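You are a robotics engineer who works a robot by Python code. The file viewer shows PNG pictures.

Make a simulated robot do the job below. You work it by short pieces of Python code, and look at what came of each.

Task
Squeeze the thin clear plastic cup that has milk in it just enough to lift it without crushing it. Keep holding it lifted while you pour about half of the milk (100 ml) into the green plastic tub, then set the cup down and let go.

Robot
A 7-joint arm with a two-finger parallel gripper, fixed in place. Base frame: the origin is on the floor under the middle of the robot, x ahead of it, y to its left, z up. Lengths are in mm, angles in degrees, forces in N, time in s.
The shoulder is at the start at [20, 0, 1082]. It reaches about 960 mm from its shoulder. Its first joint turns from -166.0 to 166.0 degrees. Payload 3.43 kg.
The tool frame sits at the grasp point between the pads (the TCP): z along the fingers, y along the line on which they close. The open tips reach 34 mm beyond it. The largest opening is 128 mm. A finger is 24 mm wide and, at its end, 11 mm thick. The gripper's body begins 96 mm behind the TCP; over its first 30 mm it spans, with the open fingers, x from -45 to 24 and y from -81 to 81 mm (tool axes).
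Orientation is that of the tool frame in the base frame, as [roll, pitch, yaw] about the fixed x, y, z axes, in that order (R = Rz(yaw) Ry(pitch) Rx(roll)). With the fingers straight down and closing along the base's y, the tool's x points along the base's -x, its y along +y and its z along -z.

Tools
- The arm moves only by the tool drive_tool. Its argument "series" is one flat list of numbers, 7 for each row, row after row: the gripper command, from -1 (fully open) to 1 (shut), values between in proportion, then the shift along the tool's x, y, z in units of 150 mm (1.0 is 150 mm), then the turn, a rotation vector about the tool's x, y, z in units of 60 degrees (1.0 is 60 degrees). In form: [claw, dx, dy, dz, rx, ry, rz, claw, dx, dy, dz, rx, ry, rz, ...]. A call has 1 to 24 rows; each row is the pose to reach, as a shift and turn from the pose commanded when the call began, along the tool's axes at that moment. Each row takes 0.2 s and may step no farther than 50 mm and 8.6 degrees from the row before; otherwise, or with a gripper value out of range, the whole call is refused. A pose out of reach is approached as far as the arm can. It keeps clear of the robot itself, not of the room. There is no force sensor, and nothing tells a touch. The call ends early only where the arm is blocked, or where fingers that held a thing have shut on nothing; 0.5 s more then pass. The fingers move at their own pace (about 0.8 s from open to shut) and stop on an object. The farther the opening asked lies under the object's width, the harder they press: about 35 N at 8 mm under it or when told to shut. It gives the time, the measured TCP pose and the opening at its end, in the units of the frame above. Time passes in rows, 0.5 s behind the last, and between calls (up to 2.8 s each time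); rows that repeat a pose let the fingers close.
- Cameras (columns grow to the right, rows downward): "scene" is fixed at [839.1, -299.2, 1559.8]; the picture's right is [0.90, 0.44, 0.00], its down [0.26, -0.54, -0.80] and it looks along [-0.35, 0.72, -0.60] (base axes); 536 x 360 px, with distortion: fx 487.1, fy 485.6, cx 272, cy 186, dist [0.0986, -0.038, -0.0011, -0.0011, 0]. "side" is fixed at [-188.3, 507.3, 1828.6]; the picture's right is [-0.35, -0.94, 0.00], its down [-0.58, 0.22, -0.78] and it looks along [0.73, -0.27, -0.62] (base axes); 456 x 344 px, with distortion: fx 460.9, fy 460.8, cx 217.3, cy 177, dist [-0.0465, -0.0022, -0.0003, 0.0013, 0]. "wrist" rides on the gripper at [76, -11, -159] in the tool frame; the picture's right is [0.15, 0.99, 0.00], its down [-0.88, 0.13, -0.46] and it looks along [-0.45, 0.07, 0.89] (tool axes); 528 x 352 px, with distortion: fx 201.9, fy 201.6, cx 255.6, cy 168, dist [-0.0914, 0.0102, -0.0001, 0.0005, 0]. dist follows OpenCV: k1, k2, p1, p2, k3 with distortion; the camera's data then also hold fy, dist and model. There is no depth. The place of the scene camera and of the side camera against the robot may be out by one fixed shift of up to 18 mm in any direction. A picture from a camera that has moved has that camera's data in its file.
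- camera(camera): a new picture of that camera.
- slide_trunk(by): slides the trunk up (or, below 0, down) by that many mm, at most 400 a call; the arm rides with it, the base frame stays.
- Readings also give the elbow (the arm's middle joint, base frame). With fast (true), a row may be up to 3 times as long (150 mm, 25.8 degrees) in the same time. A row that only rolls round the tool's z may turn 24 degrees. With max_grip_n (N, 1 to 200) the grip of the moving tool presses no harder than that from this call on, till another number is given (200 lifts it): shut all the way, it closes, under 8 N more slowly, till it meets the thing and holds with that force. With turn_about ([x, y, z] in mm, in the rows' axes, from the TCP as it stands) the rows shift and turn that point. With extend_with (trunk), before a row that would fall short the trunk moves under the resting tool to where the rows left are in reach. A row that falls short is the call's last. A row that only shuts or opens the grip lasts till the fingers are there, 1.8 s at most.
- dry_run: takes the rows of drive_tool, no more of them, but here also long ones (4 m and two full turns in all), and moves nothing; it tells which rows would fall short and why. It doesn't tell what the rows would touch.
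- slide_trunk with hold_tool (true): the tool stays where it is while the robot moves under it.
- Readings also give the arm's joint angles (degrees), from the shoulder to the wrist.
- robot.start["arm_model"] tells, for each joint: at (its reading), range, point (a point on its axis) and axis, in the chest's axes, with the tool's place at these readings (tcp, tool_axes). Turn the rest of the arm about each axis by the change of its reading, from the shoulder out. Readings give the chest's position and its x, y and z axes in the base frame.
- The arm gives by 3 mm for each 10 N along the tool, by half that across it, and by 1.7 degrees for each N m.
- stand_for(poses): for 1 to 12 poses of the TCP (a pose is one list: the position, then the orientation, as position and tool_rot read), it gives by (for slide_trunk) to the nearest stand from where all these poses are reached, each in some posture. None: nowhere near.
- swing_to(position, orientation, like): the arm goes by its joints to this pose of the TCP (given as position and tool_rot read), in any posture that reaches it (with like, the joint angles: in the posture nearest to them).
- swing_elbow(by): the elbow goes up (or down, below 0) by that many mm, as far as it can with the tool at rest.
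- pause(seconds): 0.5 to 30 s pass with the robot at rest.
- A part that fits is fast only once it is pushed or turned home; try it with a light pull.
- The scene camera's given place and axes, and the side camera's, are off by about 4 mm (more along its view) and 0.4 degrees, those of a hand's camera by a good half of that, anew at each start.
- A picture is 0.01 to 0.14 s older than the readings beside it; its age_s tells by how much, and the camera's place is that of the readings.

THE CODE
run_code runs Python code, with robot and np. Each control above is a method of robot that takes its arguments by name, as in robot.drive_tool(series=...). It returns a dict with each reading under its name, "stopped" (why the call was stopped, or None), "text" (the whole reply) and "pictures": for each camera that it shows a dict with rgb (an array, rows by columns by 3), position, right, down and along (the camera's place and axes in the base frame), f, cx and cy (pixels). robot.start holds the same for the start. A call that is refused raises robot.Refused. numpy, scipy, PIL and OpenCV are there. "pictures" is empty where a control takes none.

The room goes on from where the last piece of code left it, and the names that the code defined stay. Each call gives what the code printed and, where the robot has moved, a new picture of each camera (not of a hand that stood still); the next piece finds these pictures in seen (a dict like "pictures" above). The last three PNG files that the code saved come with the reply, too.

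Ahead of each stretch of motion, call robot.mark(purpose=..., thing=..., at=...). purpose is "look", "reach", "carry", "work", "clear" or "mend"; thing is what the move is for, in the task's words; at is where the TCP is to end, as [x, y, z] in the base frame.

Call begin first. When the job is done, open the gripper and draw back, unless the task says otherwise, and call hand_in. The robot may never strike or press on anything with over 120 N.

Request:
begin()

```text
The code runs in /workdir/runs/start0.
t: 0.0
position: [440.8, 88.5, 1286.7]
tool_rot: [180.0, 0.0, -180.0]
grip_width: 127.9
joint angles: [-5.0, 9.7, 8.6, 68.5, -1.5, 101.9, 13.1]
elbow: [113.3, 13.8, 1428.6]
trunk travel left (down, up): [-145.0, 179.0]
chest position: [-0.8, -0.3, 1082.1]
chest axes: [[1.0, 0.0, 0.0], [0.0, 1.0, 0.0], [0.0, 0.0, 1.0]]
at 0 s; pictures: scene, wrist, side
```

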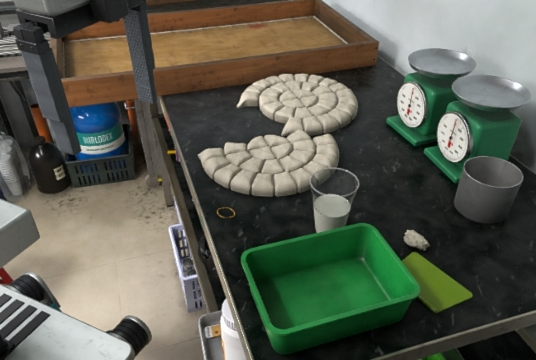

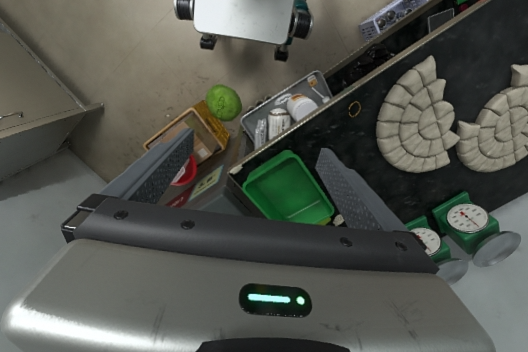

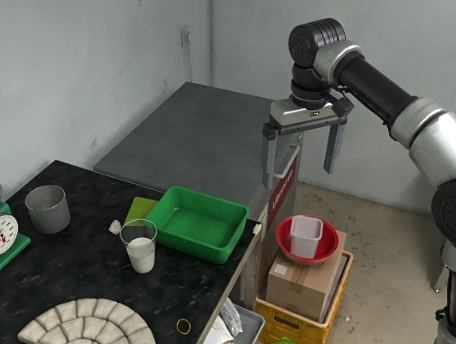

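```python
from PIL import Image
import cv2
S=robot.start
print({k:v for k,v in S.items() if k not in('pictures',)})
for n,p in S['pictures'].items():
    print(n,{k:v for k,v in p.items() if k!='rgb'})
def crop(p,box,name,sc=6):
    im=Image.fromarray(p['rgb']).crop(box)
    im=im.resize((im.width*sc,im.height*sc),Image.BICUBIC); im.save(name)
P=S['pictures']
crop(P['scene'],(230,140,450,360),'a.png',5)
crop(P['side'],(100,170,270,300),'b.png',7)
crop(P['wrist'],(200,100,400,260),'c.png',5)
```

```text
{'stopped': None, 'text': 't: 0.0\nposition: [440.8, 88.5, 1286.7]\ntool_rot: [180.0, 0.0, -180.0]\ngrip_width: 127.9\njoint angles: [-5.0, 9.7, 8.6, 68.5, -1.5, 101.9, 13.1]\nelbow: [113.3, 13.8, 1428.6]\ntrunk travel left (down, up): [-145.0, 179.0]\nchest position: [-0.8, -0.3, 1082.1]\nchest axes: [[1.0, 0.0, 0.0], [0.0, 1.0, 0.0], [0.0, 0.0, 1.0]]', 't': 0.0, 'position': [440.8, 88.5, 1286.7], 'tool_rot': [180.0, 0.0, -180.0], 'grip_width': 127.9, 'joint angles': [-5.0, 9.7, 8.6, 68.5, -1.5, 101.9, 13.1], 'elbow': [113.3, 13.8, 1428.6], 'trunk travel left (down, up)': [-145.0, 179.0], 'chest position': [-0.8, -0.3, 1082.1], 'chest axes': [[1.0, 0.0, 0.0], [0.0, 1.0, 0.0], [0.0, 0.0, 1.0]], 'arm_model': {'at': [-5.0, 9.68, 8.55, 68.47, -1.47, 101.95, 13.14], 'range': [[-164.0, 164.0], [-84.0, 118.0], [-147.0, 147.0], [2.0, 147.0], [-164.0, 164.0], [-115.0, 115.0], [-172.0, 172.0]], 'point': [[20.0, 0.0, -150.0], [20.0, 0.0, 0.0], [38.1, 1.6, 106.5], [114.8, 13.7, 348.9], [214.5, 36.0, 407.3], [441.2, 88.9, 456.6], [441.2, 88.8, 386.6]], 'axis': [[0.0, 0.0, -1.0], [-0.0872, 0.9962, 0.0], [0.1675, 0.0147, 0.9858], [-0.2322, 0.9723, 0.025], [0.9527, 0.2222, 0.2071], [-0.2271, 0.9739, 0.0], [0.0001, 0.0, -1.0]], 'slides': [False, False, False, False, False, False, False],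 'tcp': [441.2, 88.8, 205.6], 'tool_axes': [[-1.0, 0.0001, -0.0001], [0.0001, 1.0, 0.0], [0.0001, 0.0, -1.0]]}}
scene {'position': array([ 839.1, -299.2, 1559.8]), 'right': array([0.8994, 0.4372, 0.    ]), 'down': array([ 0.2612, -0.5374, -0.8019]), 'along': array([-0.3506,  0.7212, -0.5975]), 'f': 487.1, 'cx': 272.0, 'cy': 186.0, 'fy': 485.6, 'dist': array([ 0.0986, -0.038 , -0.0011, -0.0011,  0.    ]), 'model': 'radial', 'age_s': 0.111}
wrist {'position': array([ 364.3,   76.8, 1446.6]), 'right': array([-0.1455,  0.9893,  0.001 ]), 'down': array([0.8812, 0.1291, 0.4547]), 'along': array([ 0.4498,  0.0669, -0.8906]), 'f': 201.9, 'cx': 255.6, 'cy': 168.0, 'fy': 201.6, 'dist': array([-0.0914,  0.0102, -0.0001,  0.0005,  0.    ]), 'model': 'radial', 'age_s': 0.112}
side {'position': array([-188.3,  507.3, 1828.6]), 'right': array([-0.3518, -0.9361,  0.    ]), 'down': array([-0.5841,  0.2195, -0.7815]), 'along': array([ 0.7315, -0.2749, -0.624 ]), 'f': 460.9, 'cx': 217.3, 'cy': 177.0, 'fy': 460.8, 'dist': array([-0.0465, -0.0022, -0.0003,  0.0013,  0.    ]), 'model': 'radial', 'age_s': 0.13}
at 0 s; pictures: a.png, b.png, c.png
```

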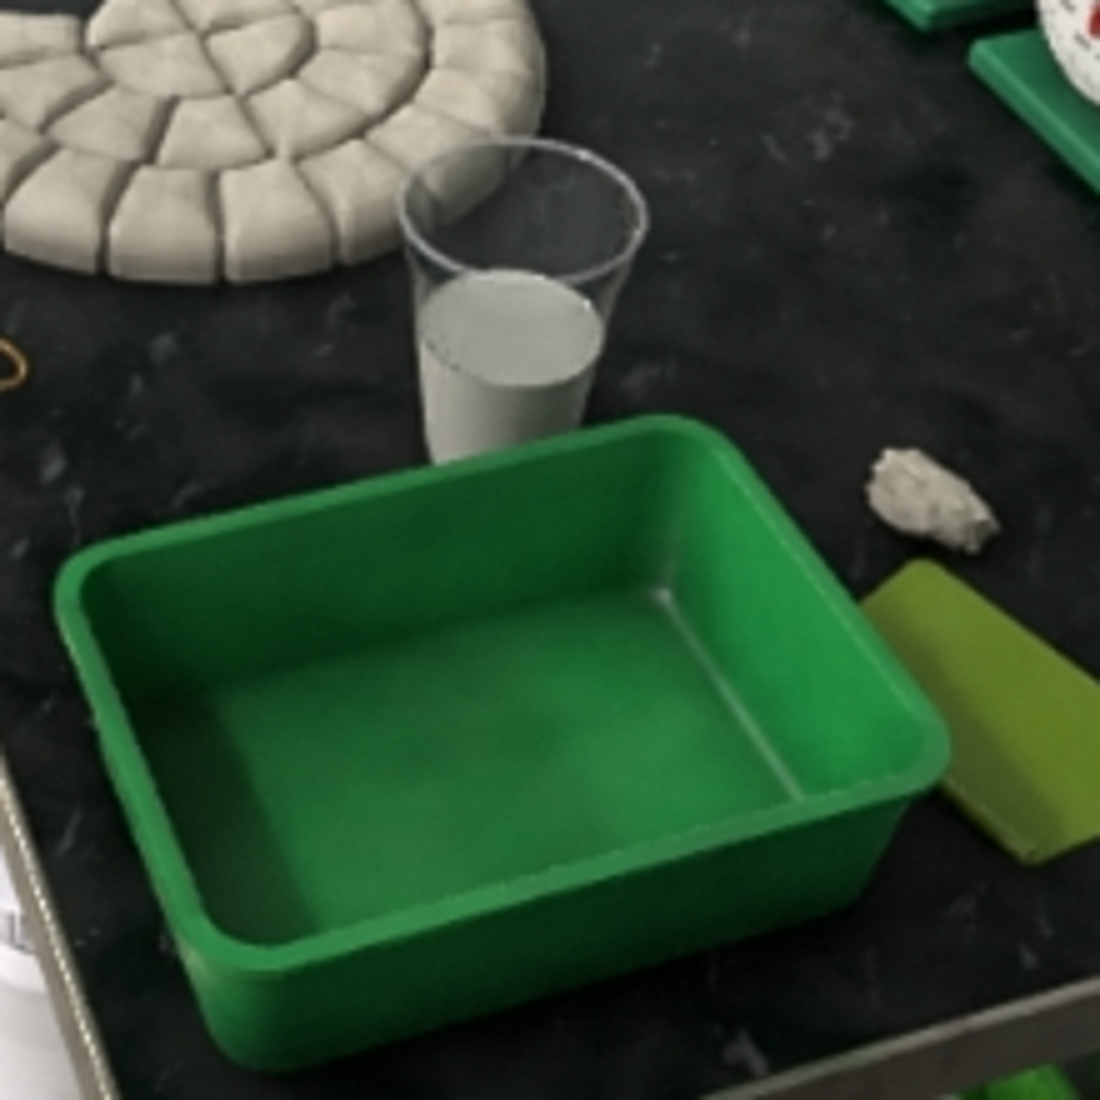

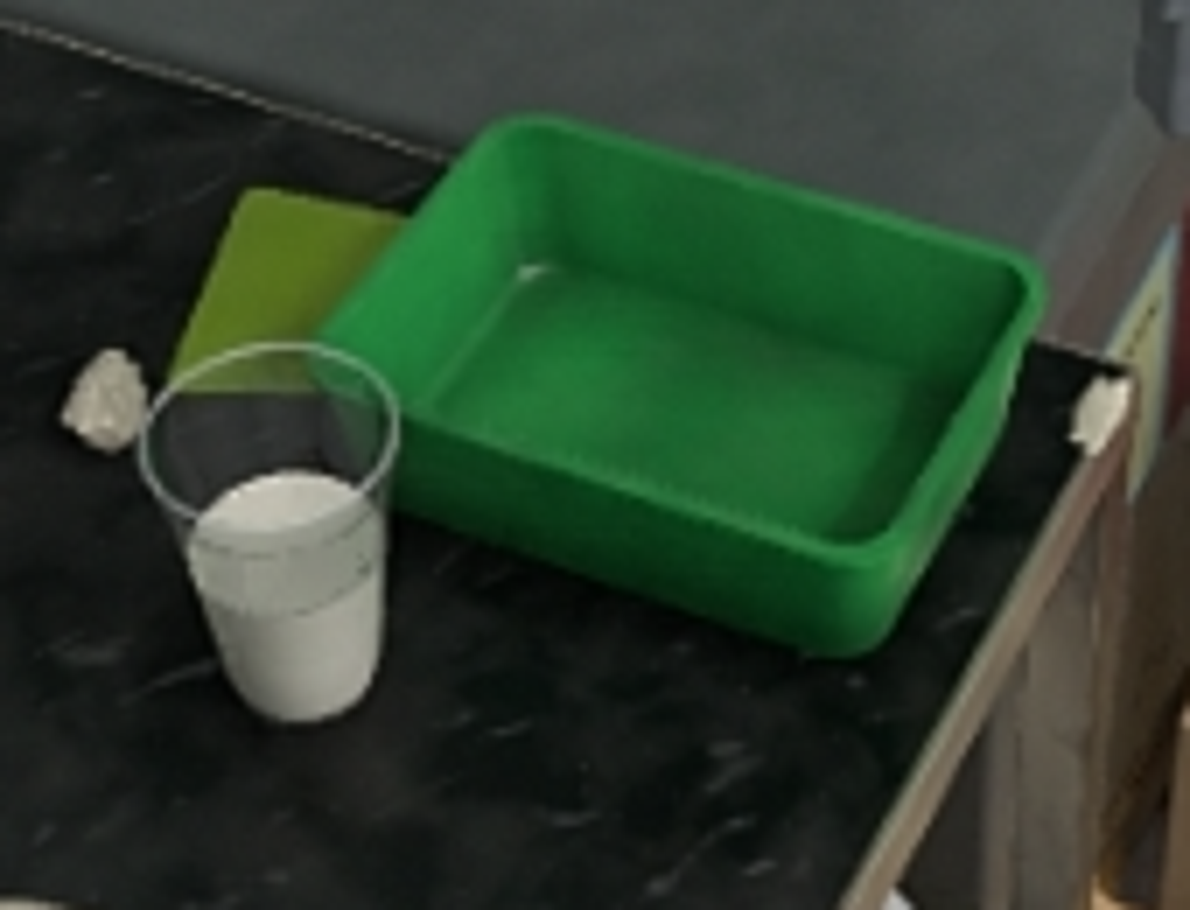

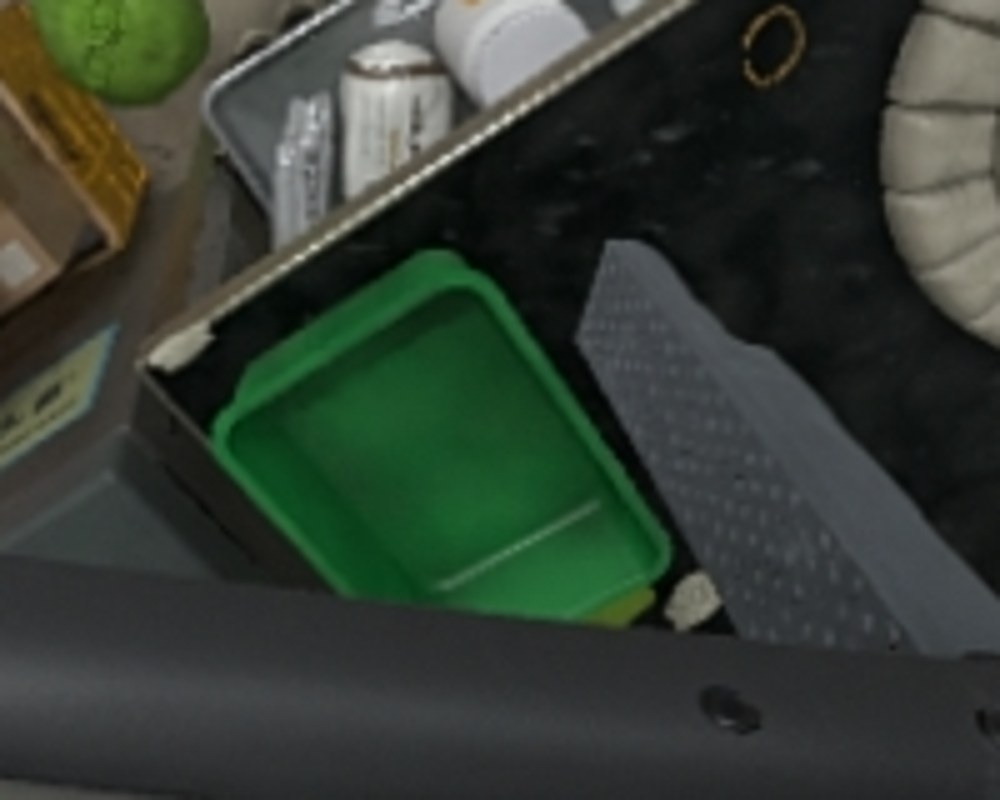

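```python
from scipy.optimize import least_squares
from scipy.spatial.transform import Rotation as Ro
def K(p): return np.array([[p['f'],0,p['cx']],[0,p['fy'],p['cy']],[0,0,1.]])
def Rc(p): return np.array([p['right'],p['down'],p['along']])
def ray(p,uv):
    x=cv2.undistortPointsIter(np.array(uv,float).reshape(1,1,2),K(p),np.array(p['dist']),None,None,(3,100,1e-9)).ravel()
    d=Rc(p).T@np.array([x[0],x[1],1]); return np.array(p['position'],float),d/np.linalg.norm(d)
def proj(p,X):
    X=np.atleast_2d(X).astype(float); Y=(X-p['position'])@Rc(p).T
    return cv2.projectPoints(Y,np.zeros(3),np.zeros(3),K(p),np.array(p['dist']))[0].reshape(-1,2)
def tri(obs):
    A=np.zeros((3,3));b=np.zeros(3);rs=[]
    for p,uv in obs:
        o,d=ray(p,uv);M=np.eye(3)-np.outer(d,d);A+=M;b+=M@o;rs.append((o,M))
    X=np.linalg.solve(A,b)
    return X.round(1),[round(float(np.linalg.norm(M@(X-o))),1) for o,M in rs]
def onz(p,uv,z):
    o,d=ray(p,uv);return o+d*(z-o[2])/d[2]
sa=lambda u,v:(230+u/5-.5,140+v/5-.5)
sb=lambda u,v:(100+u/7-.5,170+v/7-.5)
sw=lambda u,v:(200+u/5-.5,100+v/5-.5)
sc,sd,wr=P['scene'],P['side'],P['wrist']
print('rim',tri([(sc,sa(524,211)),(sd,sb(270,437))]))
print('milk',tri([(sc,sa(512,327)),(sd,sb(287,543))]))
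print('stone',tri([(sc,sa(930,500)),(sd,sb(106,402)),(wr,sw(694,600))]))
print('band',tri([(sc,(225.5,212.3)),(sd,(183.5,326)),(wr,sw(774,45))]))
print('band',tri([(sc,(225.5,212.3)),(sd,(183.5,326))]))
print('tub c1',tri([(sc,sa(72,565)),(sd,sb(862,560)),(wr,sw(482,278))]))
print('tub c2',tri([(sc,sa(690,425)),(wr,sw(668,562))]))
print('tub c3',tri([(sc,sa(940,765)),(sd,sb(520,122))]))
print('tub c4',tri([(sc,sa(230,965)),(sd,sb(1038,270)),(wr,sw(220,432))]))
crop(P['scene'],(295,155,375,245),'a.png',12)
crop(P['side'],(105,205,175,285),'b.png',14)
crop(P['side'],(240,80,370,200),'c.png',8)
```

```text
rim (array([ 622.8,  409.7, 1023.8]), [0.6, 0.6])
milk (array([622.9, 409.2, 969. ]), [0.2, 0.2])
stone (array([788.3, 445.8, 907.8]), [6.8, 8.5, 12.8])
band (array([414.2, 361.2, 903.2]), [6.7, 5.6, 9.6])
band (array([408.1, 365.7, 905.2]), [0.5, 0.5])
tub c1 (array([542.7, 213.4, 975.6]), [5.8, 7.3, 9.4])
tub c2 (array([705.8, 357.2, 990.2]), [1.6, 1.6])
tub c3 (array([818.2, 263.3, 969.8]), [1.2, 1.2])
tub c4 (array([657.4,  93.5, 975.5]), [3.6, 7.1, 7.2])
at 0 s; pictures: a.png, b.png, c.png
```

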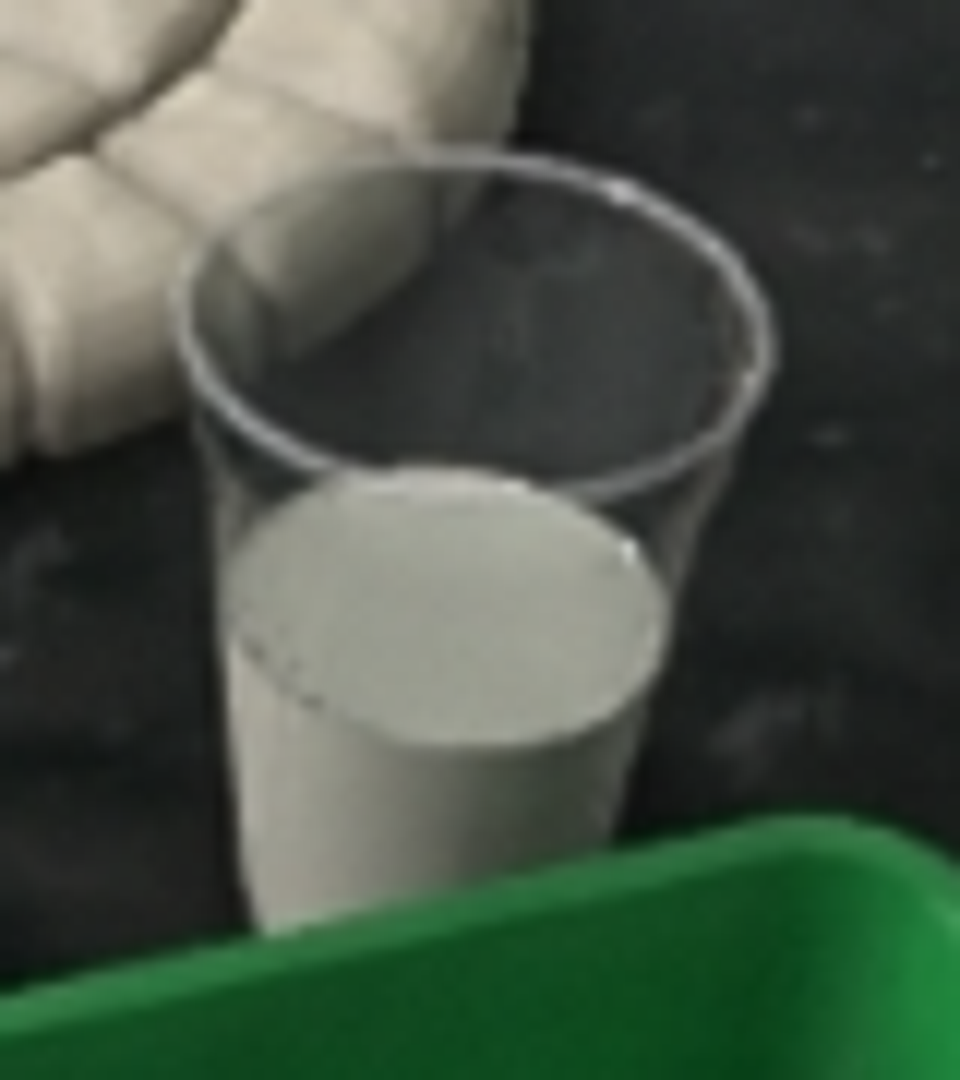

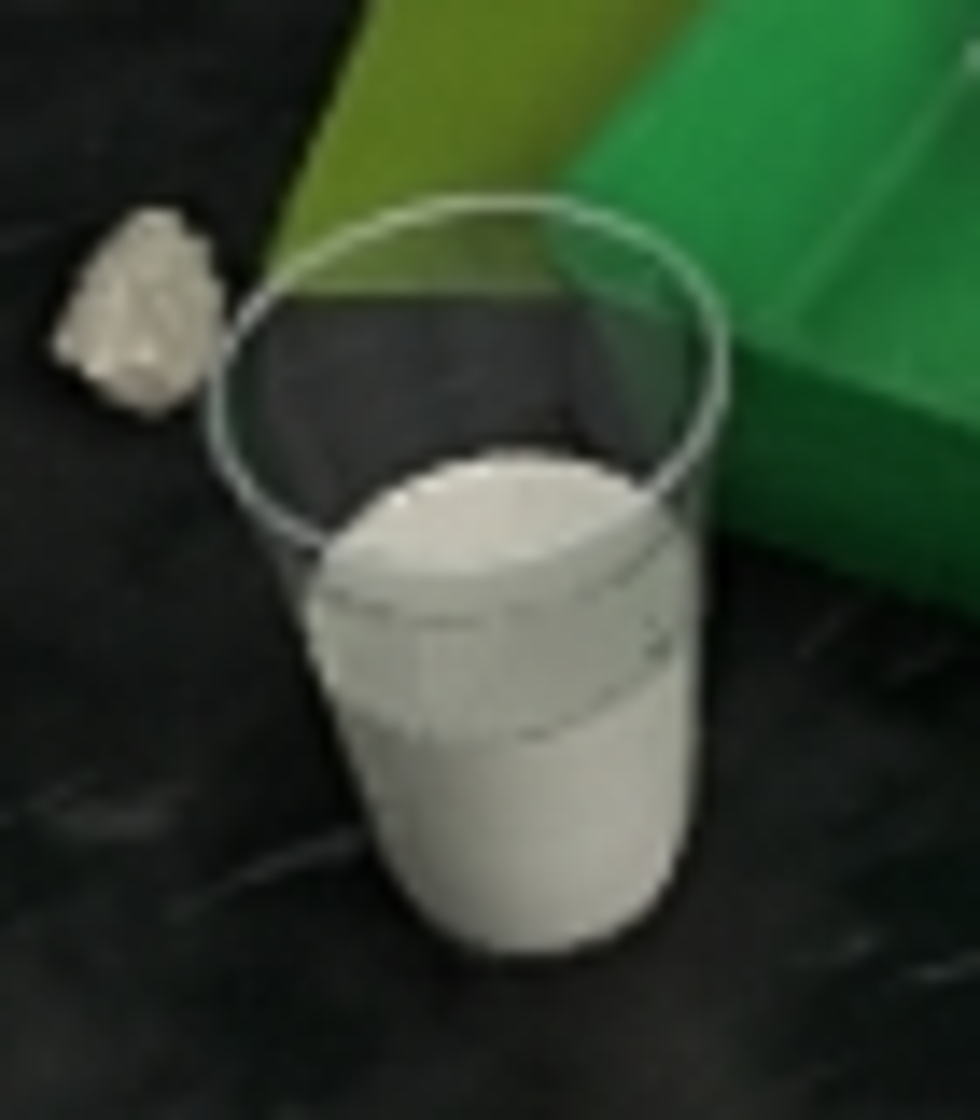

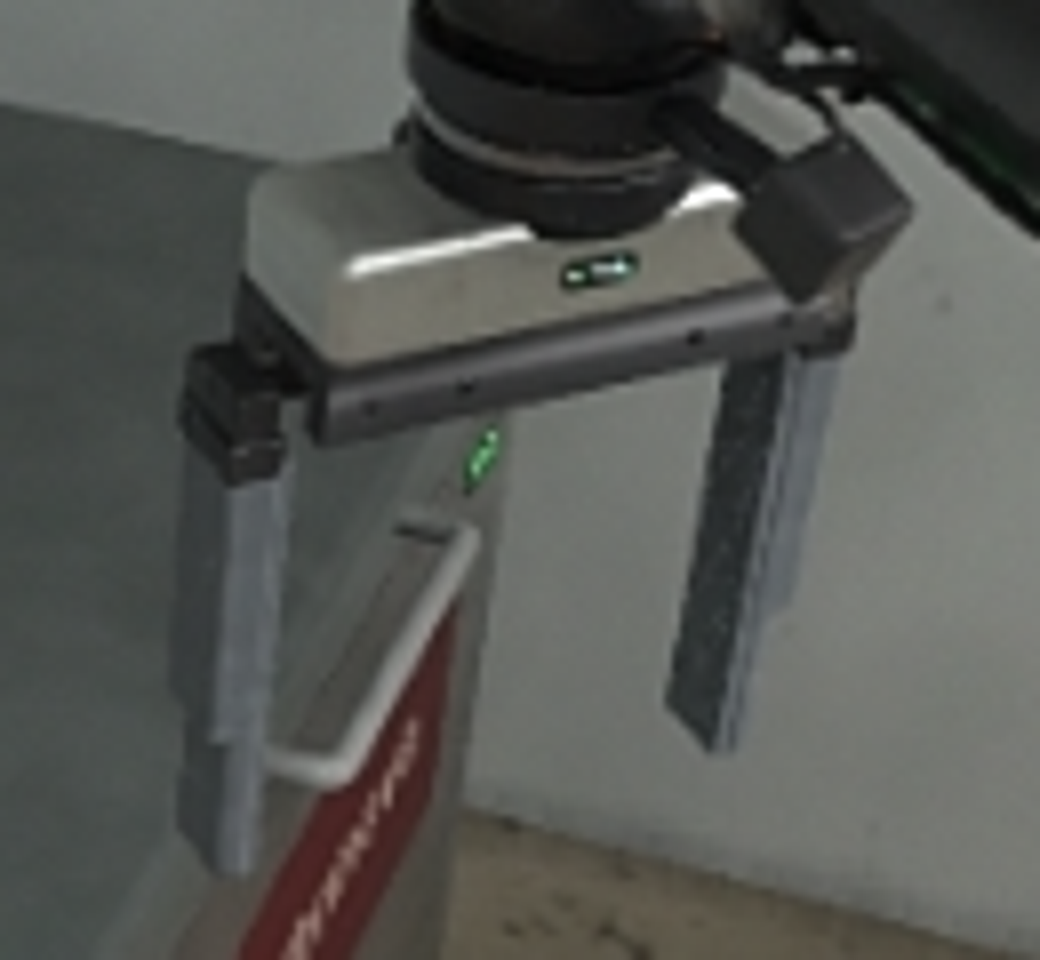

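```python
A=lambda pts:[(295+u/12-.5,155+v/12-.5) for u,v in pts]
B=lambda pts:[(105+u/14-.5,205+v/14-.5) for u,v in pts]
rimA=A([(181,300),(200,372),(260,433),(330,466),(600,492),(690,455),(748,385),(765,340),(740,275),(710,243),(622,190),(540,163),(450,153)])
rimB=B([(217,400),(235,335),(280,283),(350,237),(430,208),(510,200),(600,218),(680,268),(718,335),(715,410),(685,465),(650,497),(310,535),(250,495),(225,455)])
milkA=A([(228,590),(260,525),(330,480),(420,465),(520,480),(600,520),(655,580),(665,620),(640,680),(570,730),(480,748),(390,738),(310,700),(250,650)])
milkB=B([(308,605),(330,550),(400,488),(470,458),(530,452),(600,467),(660,505),(697,580),(665,660),(600,708),(540,735),(460,742),(395,728),(330,680)])
baseB=B([(400,890),(440,930),(490,951),(540,955),(600,942),(650,905),(680,860)])
def cres(p,pts,c,z,r):
    return [np.linalg.norm(onz(p,uv,z)[:2]-c)-r for uv in pts]
def f(x):
    c=x[:2]
    return cres(sc,rimA,c,x[2],x[3])+cres(sd,rimB,c,x[2],x[3])+cres(sc,milkA,c,x[4],x[5])+cres(sd,milkB,c,x[4],x[5])
r=least_squares(f,[623,410,1024,46,969,36]);print(r.x.round(1),np.round(r.fun,1))
cupfit=r.x
for z in (895,898,900,902,904,906):
    d=cres(sd,baseB,r.x[:2],z,0);rb=np.mean(d);rm=r.x[5];h=r.x[4]-z
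    print(z,np.round(d,1),'vol',np.pi*h/3*(rb*rb+rb*rm+rm*rm)/1e3)
# fingers in side cam
def Rm(rot): return Ro.from_euler('xyz',rot,degrees=True).as_matrix()
R0=Rm(S['tool_rot']);p0=np.array(S['position'])
pts=[[x,y,34] for x in(12,-12) for y in(64,75,-64,-75)]
uv=proj(sd,p0+np.array(pts)@R0.T)
for a,b in zip(pts,uv):print(a,((b+.5-[240,80])*8).round())
# table edge points
for uv in [(160,97),(200,220),(252,360)]:print('edge',onz(sc,uv,903).round())
for uv in [(55,160),(261,223),(197,343)]:print('edge s',onz(sd,uv,903).round())
for uv in [(199,155),(214,180),(250,195),(290,195),(320,186),(339,160)]:print('dough',onz(sc,uv,903).round())
for uv in [(17,333),(60,303),(100,298),(140,312),(155,338)]:print('dough s',onz(sd,uv,925).round())
```

```text
[ 622.3  409.3 1025.3   44.5  969.6   35. ] [ 0.4  0.3  0.5 -0.1  1.2  0.5 -0.8  0.4  0.4  0.4  0.7  1.5  1.7 -0.9
 -0.7 -1.1 -1.1 -0.3 -0.1 -0.7 -1.1 -0.8  0.   0.7  0.6 -0.8 -0.3 -0.5
 -0.3 -0.6  0.5  0.9  0.4 -0.4 -0.3 -0.  -0.   1.1  1.6  1.2 -0.6 -0.5
 -0.1 -0.3 -0.3  0.7  0.7 -0.2 -0.8 -0.2 -0.5 -1.3 -0.2 -0.1 -0.1 -0.2]
895 [27.1 23.1 21.2 20.6 21.3 22.3 25.1] vol 199.5306892422227
898 [27.  24.3 23.3 23.1 23.7 23.9 25.5] vol 200.48460538345063
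900 [27.1 25.2 24.8 24.8 25.3 25.  26. ] vol 201.37781485826198
902 [27.3 26.2 26.2 26.5 27.  26.2 26.5] vol 202.41925052959346
904 [27.6 27.3 27.8 28.2 28.6 27.5 27.2] vol 203.5596506509043
906 [28.  28.4 29.3 29.9 30.2 28.8 27.9] vol 204.74974534968845
[12, 64, 34] [289. 828.]
[12, 75, 34] [249. 838.]
[12, -64, 34] [738. 716.]
[12, -75, 34] [775. 707.]
[-12, 64, 34] [247. 771.]
[-12, 75, 34] [207. 781.]
[-12, -64, 34] [690. 664.]
[-12, -75, 34] [726. 655.]
edge [-37. 746. 903.]
edge [372. 323. 903.]
edge [620.  83. 903.]
edge s [1177.  584.  903.]
edge s [655.  57. 903.]
edge s [358. 351. 903.]
dough [236. 530. 903.]
dough [324. 456. 903.]
dough [425. 442. 903.]
dough [504. 481. 903.]
dough [551. 541. 903.]
dough [554. 660. 903.]
dough s [506. 724. 925.]
dough s [556. 624. 925.]
dough s [537. 533. 925.]
dough s [466. 452. 925.]
dough s [388. 437. 925.]
at 0 s; pictures: none, as the robot has not moved
```

```python
# shift of the fixed cameras
C=lambda u,v:(240+u/8-.5,80+v/8-.5)
fing=[([12,64,34],C(253,872)),([12,75,34],C(220,879)),([12,-64,34],C(712,756)),([-12,-64,34],C(666,707)),([-12,75,34],C(178,822))]
cor=[((225.5,212.3),(183.5,326),sw(774,45)),(sa(930,500),sb(106,402),sw(694,600)),(sa(72,565),sb(862,560),sw(482,278)),(sa(230,965),sb(1038,270),sw(220,432))]
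def sh(p,s):
    q=dict(p);q['position']=np.array(p['position'])+s;return q
def f(s):
    o=[]
    for t,uv in fing:o+=list((proj(sh(sd,s),p0+R0@np.array(t))[0]-uv)*2)
    for a,b,c in cor:
        X=tri([(sc,a),(sd,b)])[0]
        o+=list((proj(wr,X+s)[0]-c)*3)
    return o
r=least_squares(f,[0,0,0.]);print('shift',r.x.round(1),r.fun.round(1));shift=r.x
# tub outer rim
for z in (972,976,980):
    print(z)
    for nm,pts in dict(far=[(130,537),(350,482),(620,420)],right=[(730,440),(840,585),(935,715)],near=[(890,800),(600,882),(310,968)],left=[(170,890),(100,715),(60,620)]).items():
        X=np.array([onz(sc,sa(*q),z) for q in pts]);print(' sc',nm,(X[:,:2]@np.array([[.707,-.707],[.707,.707]])).round().tolist())
    for nm,pts in dict(far=[(430,425),(620,492),(810,560)],right=[(480,135),(400,235),(330,322)],near=[(580,120),(800,187),(1010,252)],left=[(1040,315),(900,545)]).items():
        X=np.array([onz(sd,sb(*q),z) for q in pts]);print(' sd',nm,(X[:,:2]@np.array([[.707,-.707],[.707,.707]])).round().tolist())
print('cup',cupfit[:2]@np.array([[.707,-.707],[.707,.707]]))
def cap(th,r0=26.8,r1=42.5,H=121,head=0):
    z=(np.arange(600)+.5)/600*H;r=r0+(r1-r0)*z/H;t=np.radians(th)
    # liquid where z cos - x sin <= H cos - r1 sin + head
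    x0=(z*np.cos(t)-(H*np.cos(t)-r1*np.sin(t)+head))/np.sin(t)
    q=np.clip(x0/r,-1,1);return float((r*r*(np.arccos(q)-q*np.sqrt(1-q*q))).sum()*H/600/1e3)
for th in range(50,76,2):print(th,round(cap(th),1),round(cap(th,head=1),1),round(cap(th,r1=44),1),round(cap(th,H=124),1))
```

```text
shift [ 11.9 -13.2   1. ] [ 2.2 -0.   0.2  0.8  1.5  0.3  0.7 -0.9  0.3  0.4 -0.3 -1.5  3.6 -0.9
 -2.8 -3.2 -3.   3.1]
972
 sc far [[555.0, -217.0], [637.0, -216.0], [743.0, -217.0]]
 sc right [[775.0, -239.0], [774.0, -316.0], [772.0, -376.0]]
 sc near [[740.0, -402.0], [642.0, -401.0], [551.0, -402.0]]
 sc left [[521.0, -363.0], [522.0, -291.0], [521.0, -247.0]]
 sd far [[711.0, -222.0], [631.0, -221.0], [554.0, -219.0]]
 sd right [[776.0, -377.0], [774.0, -309.0], [774.0, -254.0]]
 sd near [[743.0, -402.0], [642.0, -401.0], [550.0, -400.0]]
 sd left [[526.0, -371.0], [528.0, -239.0]]
976
 sc far [[554.0, -221.0], [635.0, -220.0], [740.0, -221.0]]
 sc right [[772.0, -243.0], [771.0, -320.0], [769.0, -379.0]]
 sc near [[737.0, -404.0], [641.0, -404.0], [549.0, -404.0]]
 sc left [[520.0, -366.0], [521.0, -295.0], [520.0, -251.0]]
 sd far [[708.0, -219.0], [629.0, -217.0], [552.0, -216.0]]
 sd right [[773.0, -372.0], [772.0, -305.0], [771.0, -251.0]]
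 sd near [[740.0, -398.0], [640.0, -397.0], [548.0, -396.0]]
 sd left [[524.0, -367.0], [526.0, -236.0]]
980
 sc far [[553.0, -225.0], [634.0, -224.0], [738.0, -225.0]]
 sc right [[770.0, -247.0], [768.0, -323.0], [766.0, -382.0]]
 sc near [[735.0, -407.0], [639.0, -407.0], [548.0, -407.0]]
 sc left [[519.0, -369.0], [520.0, -298.0], [519.0, -254.0]]
 sd far [[706.0, -215.0], [627.0, -214.0], [551.0, -213.0]]
 sd right [[770.0, -368.0], [769.0, -302.0], [769.0, -247.0]]
 sd near [[738.0, -394.0], [638.0, -393.0], [547.0, -392.0]]
 sd left [[523.0, -363.0], [525.0, -232.0]]
cup [ 729.34287438 -150.5911614 ]
50 232.8 239.3 233.8 243.2
52 219.3 226.1 219.5 229.6
54 205.1 212.0 204.5 215.2
56 190.0 197.1 188.5 199.9
58 173.9 181.1 171.5 183.6
60 156.7 164.1 153.4 166.1
62 138.5 145.9 134.6 147.4
64 120.2 127.5 116.0 128.3
66 102.3 109.4 97.9 109.6
68 85.0 91.9 80.6 91.4
70 68.7 75.1 64.2 74.1
72 53.4 59.4 49.0 57.8
74 39.3 44.8 35.2 42.8
at 0 s; pictures: none, as the robot has not moved
```

```python
cup=np.array([cupfit[0],cupfit[1],903.])+shift
def toolR(az,pit):
    a,p=np.radians([az,pit]);z=np.array([np.cos(a)*np.cos(p),np.sin(a)*np.cos(p),-np.sin(p)]);y=np.array([-np.sin(a),np.cos(a),0]);return np.array([np.cross(y,z),y,z]).T
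def eul(R): return Ro.from_matrix(R).as_euler('xyz',degrees=True)
cmd=[p0.copy(),R0.copy()]
def rows(poses,claws,base=None):
    pb,Rb=base or cmd;o=[]
    if np.isscalar(claws):claws=[claws]*len(poses)
    for (p,R),c in zip(poses,claws):
        o+=[float(c)]+list(Rb.T@(p-pb)/150)+list(Ro.from_matrix(Rb.T@R).as_rotvec(degrees=True)/60)
    return [float(x) for x in o]
def steps(poses):
    L=[tuple(cmd)]+list(poses)
    return [(round(float(np.linalg.norm(b[0]-a[0])),1),round(float(np.degrees(Ro.from_matrix(a[1].T@b[1]).magnitude())),1)) for a,b in zip(L,L[1:])]
def slerp(Ra,Rb,s): return Ra@Ro.from_rotvec(Ro.from_matrix(Ra.T@Rb).as_rotvec()*s).as_matrix()
def bez(cp,s):
    cp=[np.array(c,float) for c in cp]
    while len(cp)>1:cp=[a+(b-a)*s for a,b in zip(cp,cp[1:])]
    return cp[0]
ease=lambda n:[(1-np.cos(np.pi*(i+1)/n))/2 for i in range(n)]
def go(poses,claws,**kw):
    global last
    last=robot.drive_tool(series=rows(poses,claws),**kw)
    print(last['text'],last['stopped'])
    if last['stopped'] is None: cmd[0],cmd[1]=poses[-1][0].copy(),poses[-1][1].copy()
    else: cmd[0],cmd[1]=np.array(last['position']),Rm(last['tool_rot'])
    return last
AZ,PIT=37,27
Rg=toolR(AZ,PIT);pg=cup+[0,0,62];pre=pg-115*Rg[:,2]
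print(cup,pg,pre,eul(Rg))
path1=[(bez([p0,pre-50*Rg[:,2]+[0,0,70],pre],s),slerp(R0,Rg,s)) for s in ease(16)]
print(steps(path1))
ea=np.array([.7071,.7071,0]);eb=np.array([-.7071,.7071,0])
Rp=toolR(45,PIT)
pp=ea*630+eb*(-245)+[0,0,1065]
test=path1[3::4]+[(pg,Rg),(pg+[0,0,110],Rg),(pp,Rp)]+[(pp,Ro.from_rotvec(ea*np.radians(t)).as_matrix()@Rp) for t in(20,40,60,70,78)]
print(robot.dry_run(series=rows(test,-.5))['text'])
print(robot.stand_for(poses=[list(map(float,list(p)+list(eul(R)))) for p,R in test])['text'])
AM=S['arm_model']
def fk(q,chest=np.array([-.8,-.3,1082.1])):
    R=np.eye(3);t=np.zeros(3);pts=[]
    for i in range(7):
        a=np.array(AM['axis'][i]);a/=np.linalg.norm(a);c=np.array(AM['point'][i]);pts.append(R@c+t+chest)
        Ri=Ro.from_rotvec(a*np.radians(q[i]-AM['at'][i])).as_matrix()
        t=t+R@(c-Ri@c);R=R@Ri
    return R@np.array(AM['tcp'])+t+chest,R@np.array(AM['tool_axes']).T,np.array(pts)
def ik(p,R,q0):
    def f(q):
        a,b,_=fk(q);return np.r_[a-p,Ro.from_matrix(b.T@R).as_rotvec()*500,(q-q0)*.02]
    rg=np.array(AM['range']);return least_squares(f,q0,bounds=(rg[:,0],rg[:,1])).x
q=np.array(AM['at'])
for p,R in test:
    q=ik(p,R,q);print(q.round(),fk(q)[2][[3,5]].round().tolist())
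```

```text
[634.20761709 396.13088821 903.99688409] [634.20761709 396.13088821 965.99688409] [ 552.37483036  334.46546034 1018.20579156] [-180.   63. -143.]
[(5.6, 0.7), (16.3, 2.1), (25.7, 3.3), (33.3, 4.5), (38.4, 5.5), (41.0, 6.2), (41.1, 6.8), (39.0, 7.0), (35.3, 7.0), (30.5, 6.8), (25.3, 6.2), (20.0, 5.5), (15.0, 4.5), (10.3, 3.3), (6.0, 2.1), (2.0, 0.7)]
every row is in reach
by: 0.0
[-8.  7. 11. 81. -1. 83. 15.] [[96.0, 18.0, 1435.0], [424.0, 134.0, 1485.0]]
[-14.   7.  16. 104.  -5.  38.  15.] [[94.0, 28.0, 1435.0], [389.0, 199.0, 1345.0]]
[-24.  17.   8. 118.  -5.  -9.   5.] [[143.0, 60.0, 1416.0], [372.0, 210.0, 1195.0]]
[-22.  24.   8. 121. -10. -28.   3.] [[181.0, 72.0, 1397.0], [374.0, 200.0, 1132.0]]
[-26.  41.   6. 101.  -8. -24.   1.] [[254.0, 119.0, 1330.0], [456.0, 262.0, 1080.0]]
[-23.  30.  11.  98. -10. -11.   3.] [[212.0, 88.0, 1375.0], [456.0, 262.0, 1190.0]]
[  0.  25.  18. 110. -64. -24.  41.] [[202.0, 10.0, 1394.0], [460.0, 114.0, 1179.0]]
[  4.  28.  18. 106. -82. -33.  72.] [[221.0, -3.0, 1383.0], [488.0, 87.0, 1172.0]]
[  7.  33.  19. 102. -87. -44.  92.] [[244.0, -17.0, 1365.0], [512.0, 62.0, 1152.0]]
[ 10.  38.  20.  99. -87. -53. 106.] [[268.0, -32.0, 1343.0], [530.0, 44.0, 1122.0]]
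[ 12.  41.  21.  98. -87. -57. 112.] [[279.0, -40.0, 1331.0], [536.0, 38.0, 1104.0]]
[ 13.  43.  23.  98. -85. -60. 117.] [[288.0, -46.0, 1320.0], [539.0, 35.0, 1089.0]]
at 0 s; pictures: scene, wrist, side
```

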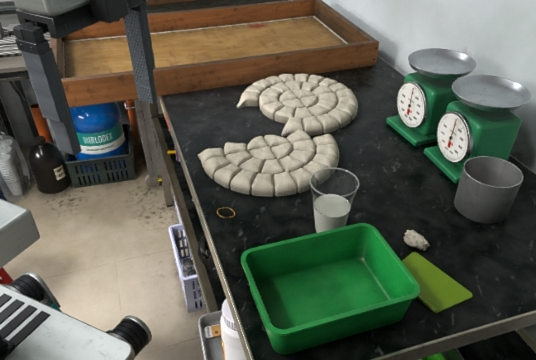

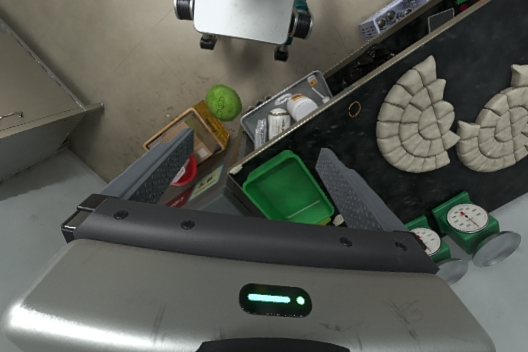

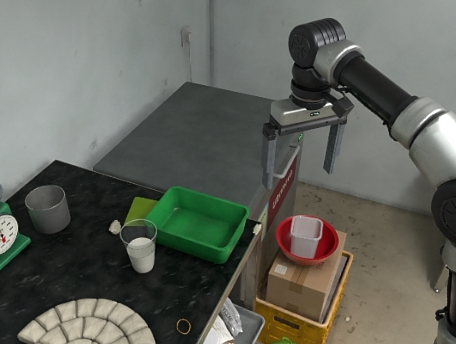

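```python
AZ,PIT=37,23
Rg=toolR(AZ,PIT);pg=cup+[0,0,62];pre=pg-115*Rg[:,2]
path1=[(bez([p0,pre-50*Rg[:,2]+[0,0,70],pre],s),slerp(R0,Rg,s)) for s in ease(16)]
robot.mark(purpose='reach',thing='clear plastic cup with milk',at=[float(v) for v in pg.round()])
r=go(path1,[-1+.5*s for s in ease(16)])
print(pre,eul(Rg))
```

```text
t: 3.7
position: [549.1, 330.8, 1012.5]
tool_rot: [179.7, 67.1, -143.3]
grip_width: 97.7
joint angles: [-42.0, 25.9, -14.7, 124.0, -16.5, -38.2, 15.9]
elbow: [165.3, 118.6, 1385.8]
joints allow a turn about the tool's z of: [300.0, -300.0]
trunk travel left (down, up): [-145.0, 179.0]
chest position: [-0.8, -0.3, 1082.0]
chest axes: [[1.0, 0.0, 0.0], [0.0, 1.0, 0.0], [0.0, 0.0, 1.0]] None
[ 549.66561283  332.4239185  1010.93096386] [-180.   67. -143.]
at 4 s; pictures: scene, wrist, side
```

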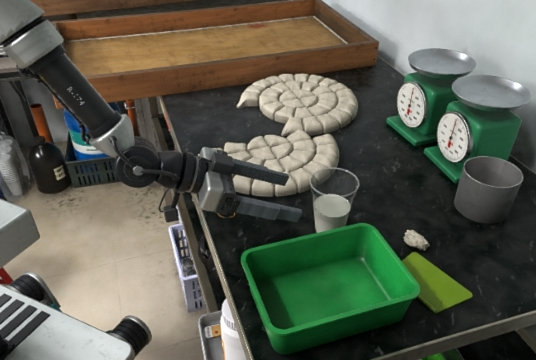

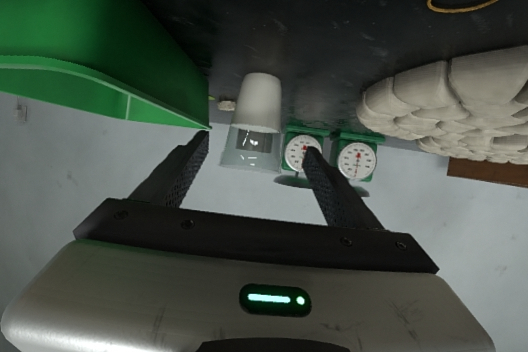

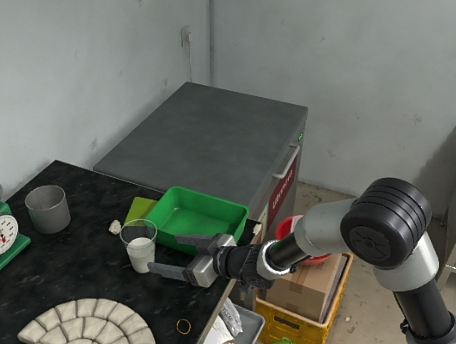

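```python
P1=dict(seen)
w=P1['wrist'];print({k:v for k,v in w.items() if k!='rgb'})
from PIL import ImageDraw
def circ(c,R,z,r,n=72):
    t=np.linspace(0,2*np.pi,n);return c+np.c_[r*np.cos(t),r*np.sin(t),np.full(n,z)]@R.T
def over(p,box,name,curves,s=10):
    im=Image.fromarray(p['rgb']).crop(box);im=im.resize((im.width*s,im.height*s),Image.BICUBIC);d=ImageDraw.Draw(im)
    for X in curves:
        for u,v in (proj(p,X)+.5-box[:2])*s:d.ellipse([u-1.2,v-1.2,u+1.2,v+1.2],fill=(255,0,0))
    im.save(name)
I=np.eye(3)
cur=[circ(cup,I,0,27),circ(cup,I,66.6,35),circ(cup,I,122.3,44.5)]
over(w,(195,60,325,185),'a.png',cur,9)
crop(w,(195,60,325,185),'b.png',9)
p1=np.array(r['position']);R1=Rm(r['tool_rot']);hw=r['grip_width']/2
F=np.array([[x,s*y,z] for x in(12,-12) for y in(hw,hw+11) for s in(1,-1) for z in(34,)])@R1.T+p1
over(sh(P1['scene'],shift),(250,150,380,250),'c.png',cur+[F],9)
```

```text
{'position': array([ 415.2,  217.1, 1002.1]), 'right': array([-0.6389,  0.7579, -0.1314]), 'down': array([-0.1365,  0.0564,  0.989 ]), 'along': array([0.757 , 0.6499, 0.0674]), 'f': 201.9, 'cx': 255.6, 'cy': 168.0, 'fy': 201.6, 'dist': array([-0.0914,  0.0102, -0.0001,  0.0005,  0.    ]), 'model': 'radial', 'age_s': 0.114}
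at 4 s; pictures: a.png, b.png, c.png
```

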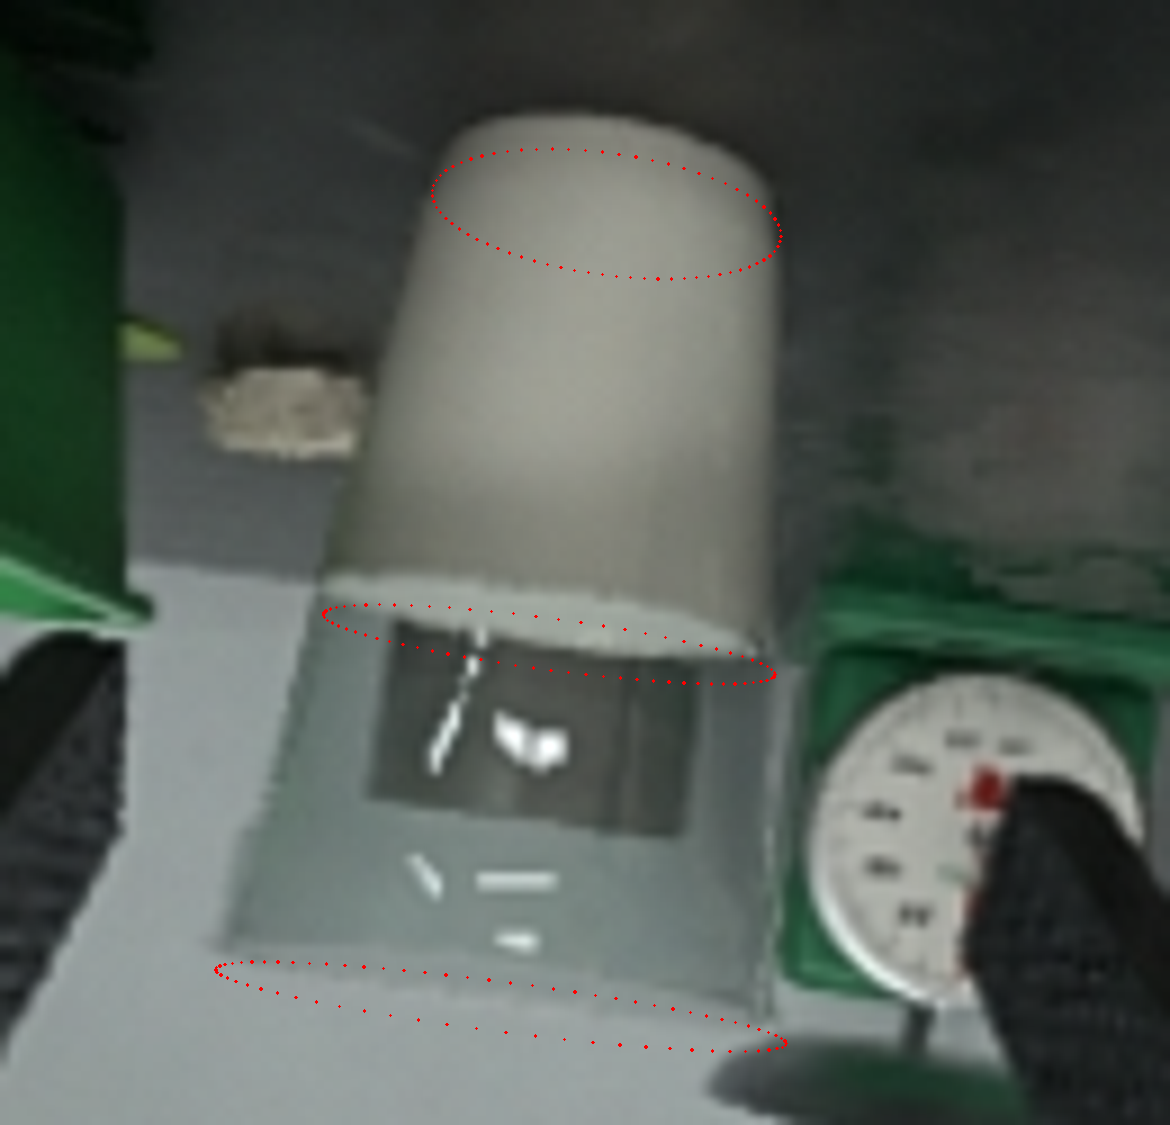

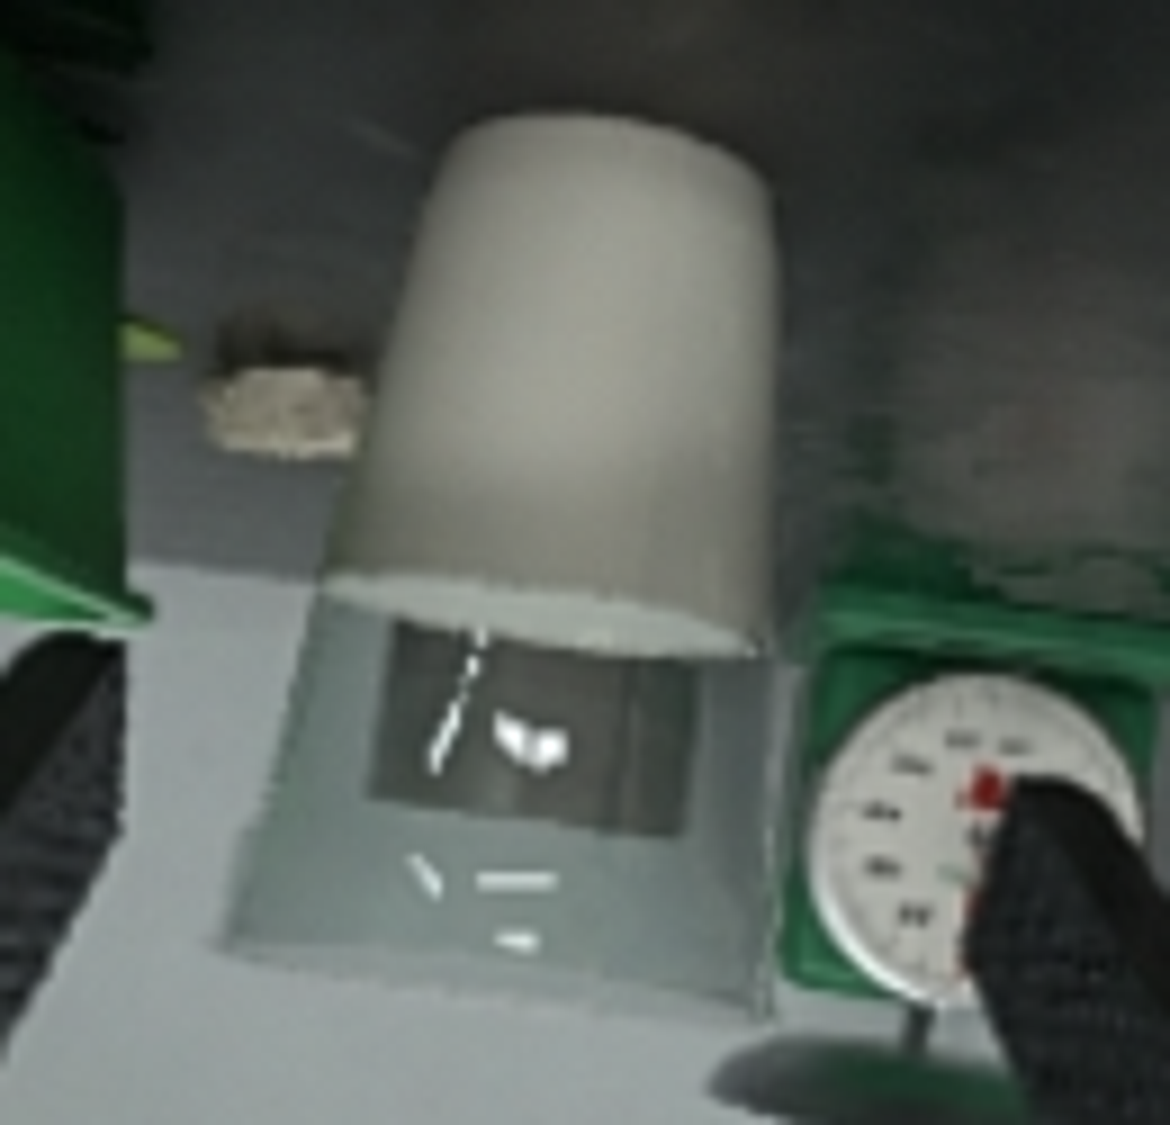

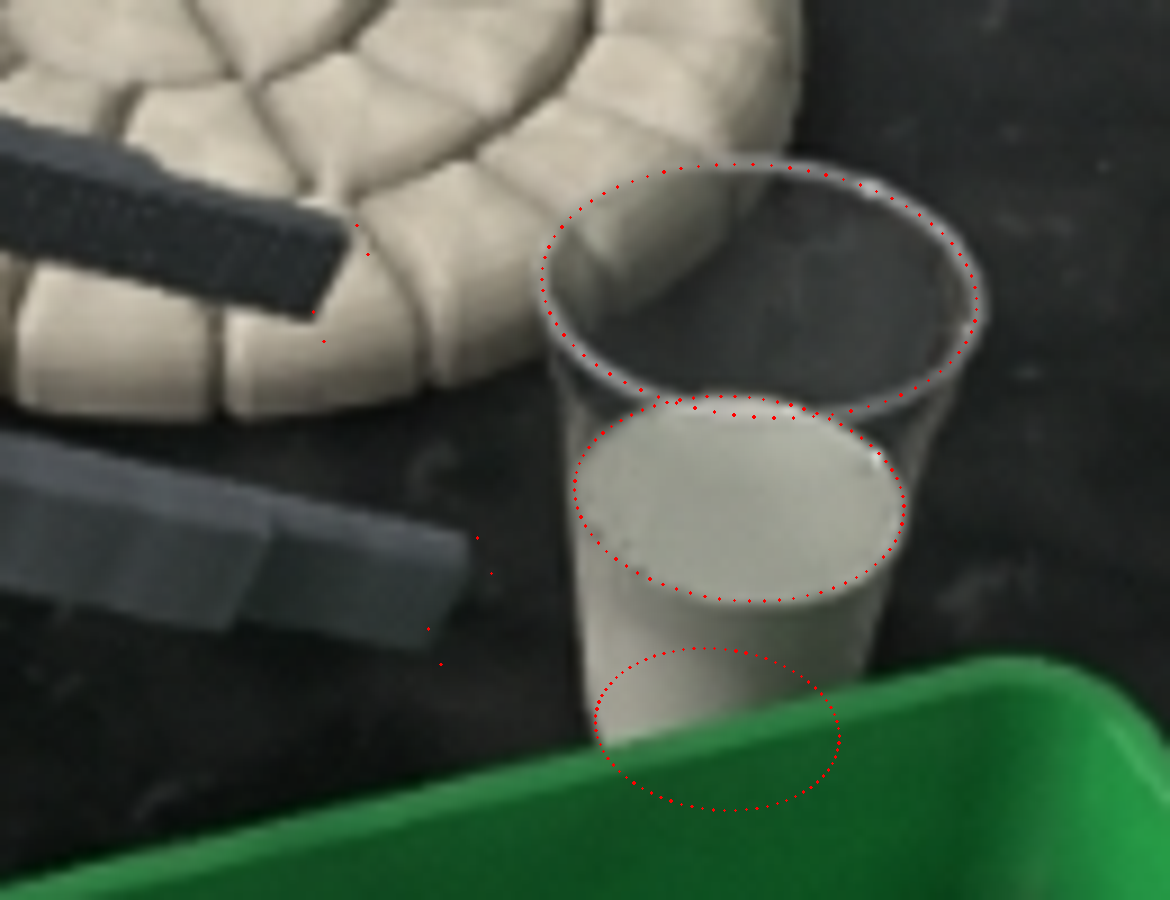

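```python
W=lambda pts:[(195+u/9-.5,60+v/9-.5) for u,v in pts]
baseW=W([(455,135),(490,118),(540,112),(600,114),(660,124),(710,142),(750,168)])
milkW=W([(327,584),(380,574),(460,575),(560,586),(650,604),(720,626),(762,650),(700,658),(620,653),(540,644),(440,628),(370,608)])
sideW=W([(433,180),(407,280),(385,360),(350,490),(333,555),(775,230),(777,320),(776,420),(772,540),(297,690),(270,790),(245,880),(772,800),(774,950)])
rimW=W([(214,945),(778,1020),(300,968),(450,993),(620,1012),(560,968),(680,990)])
Cc=lambda u,v:(250+u/9-.5,150+v/9-.5)
fs=[([-12,hw,34],Cc(350,241)),([12,hw,34],Cc(309,322)),([-12,hw+11,34],Cc(339,214)),([-12,-hw,34],Cc(464,532)),([-12,-hw-11,34],Cc(473,563)),([12,-hw-11,34],Cc(424,651))]
def pert(p,s,rv):
    q=sh(p,s);R=Ro.from_rotvec(rv,degrees=True).as_matrix()
    for k in('right','down','along'):q[k]=R@p[k]
    return q
def dcurve(p,X,pts):
    uv=proj(p,X);a=uv[:-1];d=uv[1:]-a;o=[]
    for q in pts:
        t=np.clip(((q-a)*d).sum(1)/((d*d).sum(1)+1e-12),0,1);e=q-(a+t[:,None]*d);n=np.linalg.norm(e,axis=1);i=n.argmin()
        o.append(n[i]*np.sign(d[i,0]*e[i,1]-d[i,1]*e[i,0]))
    return o
def dside(p,c,R,r0,k,pts):
    o=[]
    for uv in pts:
        a,d=ray(p,uv);D=np.linalg.norm(c-a);t=np.linspace(D-120,D+80,801);X=(a+t[:,None]*d-c)@R
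        o.append((np.hypot(X[:,0],X[:,1])-r0-k*X[:,2]).min()/D*p['f'])
    return o
def f(x):
    c=x[:3];r0,k,hm,H,rr=x[3:8];s=x[8:11]
    a=pert(sc,s+x[11:14],x[14:17]);b=pert(sd,s+x[17:20],x[20:23]);ww=pert(w,x[23:26],x[26:29])
    cb,cm,cr=circ(c,I,0,r0,145),circ(c,I,hm,r0+k*hm-.3,145),circ(c,I,H,rr,145)
    o=dcurve(a,cr,rimA)+dcurve(a,cm,milkA)+dcurve(b,cr,rimB)+dcurve(b,cm,milkB)+dcurve(b,cb,baseB)+dcurve(ww,cb,baseW)+dcurve(ww,cm,milkW)+dcurve(ww,cr,rimW)+dside(ww,c,I,r0,k,sideW)
    for t,uv in fing:o+=list(proj(b,p0+R0@np.array(t))[0]-uv)
    for t,uv in fs:o+=list(proj(a,p1+R1@np.array(t))[0]-uv)
    return np.r_[np.array(o)/.4,s/12,x[11:14]/4,x[14:17]/.3,x[17:20]/4,x[20:23]/.3,x[23:26]/1.8,x[26:29]/.2]
x0=np.r_[637,397,900,27,.13,67,122,44.5,shift,np.zeros(18)]
ft=least_squares(f,x0,loss='soft_l1',diff_step=None);x=ft.x;print(x.round(2),np.std(ft.fun))
scC=pert(sc,x[8:11]+x[11:14],x[14:17]);sdC=pert(sd,x[8:11]+x[17:20],x[20:23])
r0,k,hm,H,rr=x[3:8];rm=r0+k*hm;print('vol outer',np.pi*hm/3*(r0*r0+r0*rm+rm*rm)/1e3,r0+k*H)
over(w,(160,100,360,230),'a.png',[np.array([[xx,s*y,z] for xx in(12,-12) for y in(hw,hw+11) for s in(1,-1) for z in np.arange(34,-20,-3)])@R1.T+p1],6)
```

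```text
[ 6.3732e+02  3.9776e+02  8.9760e+02  2.6230e+01  1.3000e-01  6.8710e+01
  1.2514e+02  4.4630e+01  7.4200e+00 -7.9200e+00  4.1100e+00  3.1300e+00
  8.4000e-01 -9.4000e-01 -4.7000e-01 -1.9000e-01 -2.0000e-01 -1.9700e+00
 -1.6900e+00  1.4300e+00 -5.0000e-02 -5.0000e-02 -1.0000e-02  3.8000e-01
  2.8000e-01  5.8000e-01 -8.0000e-02 -0.0000e+00 -0.0000e+00] 0.5586074541561311
vol outer 205.35212642256977 42.63502083438314
at 4 s; pictures: a.png
```

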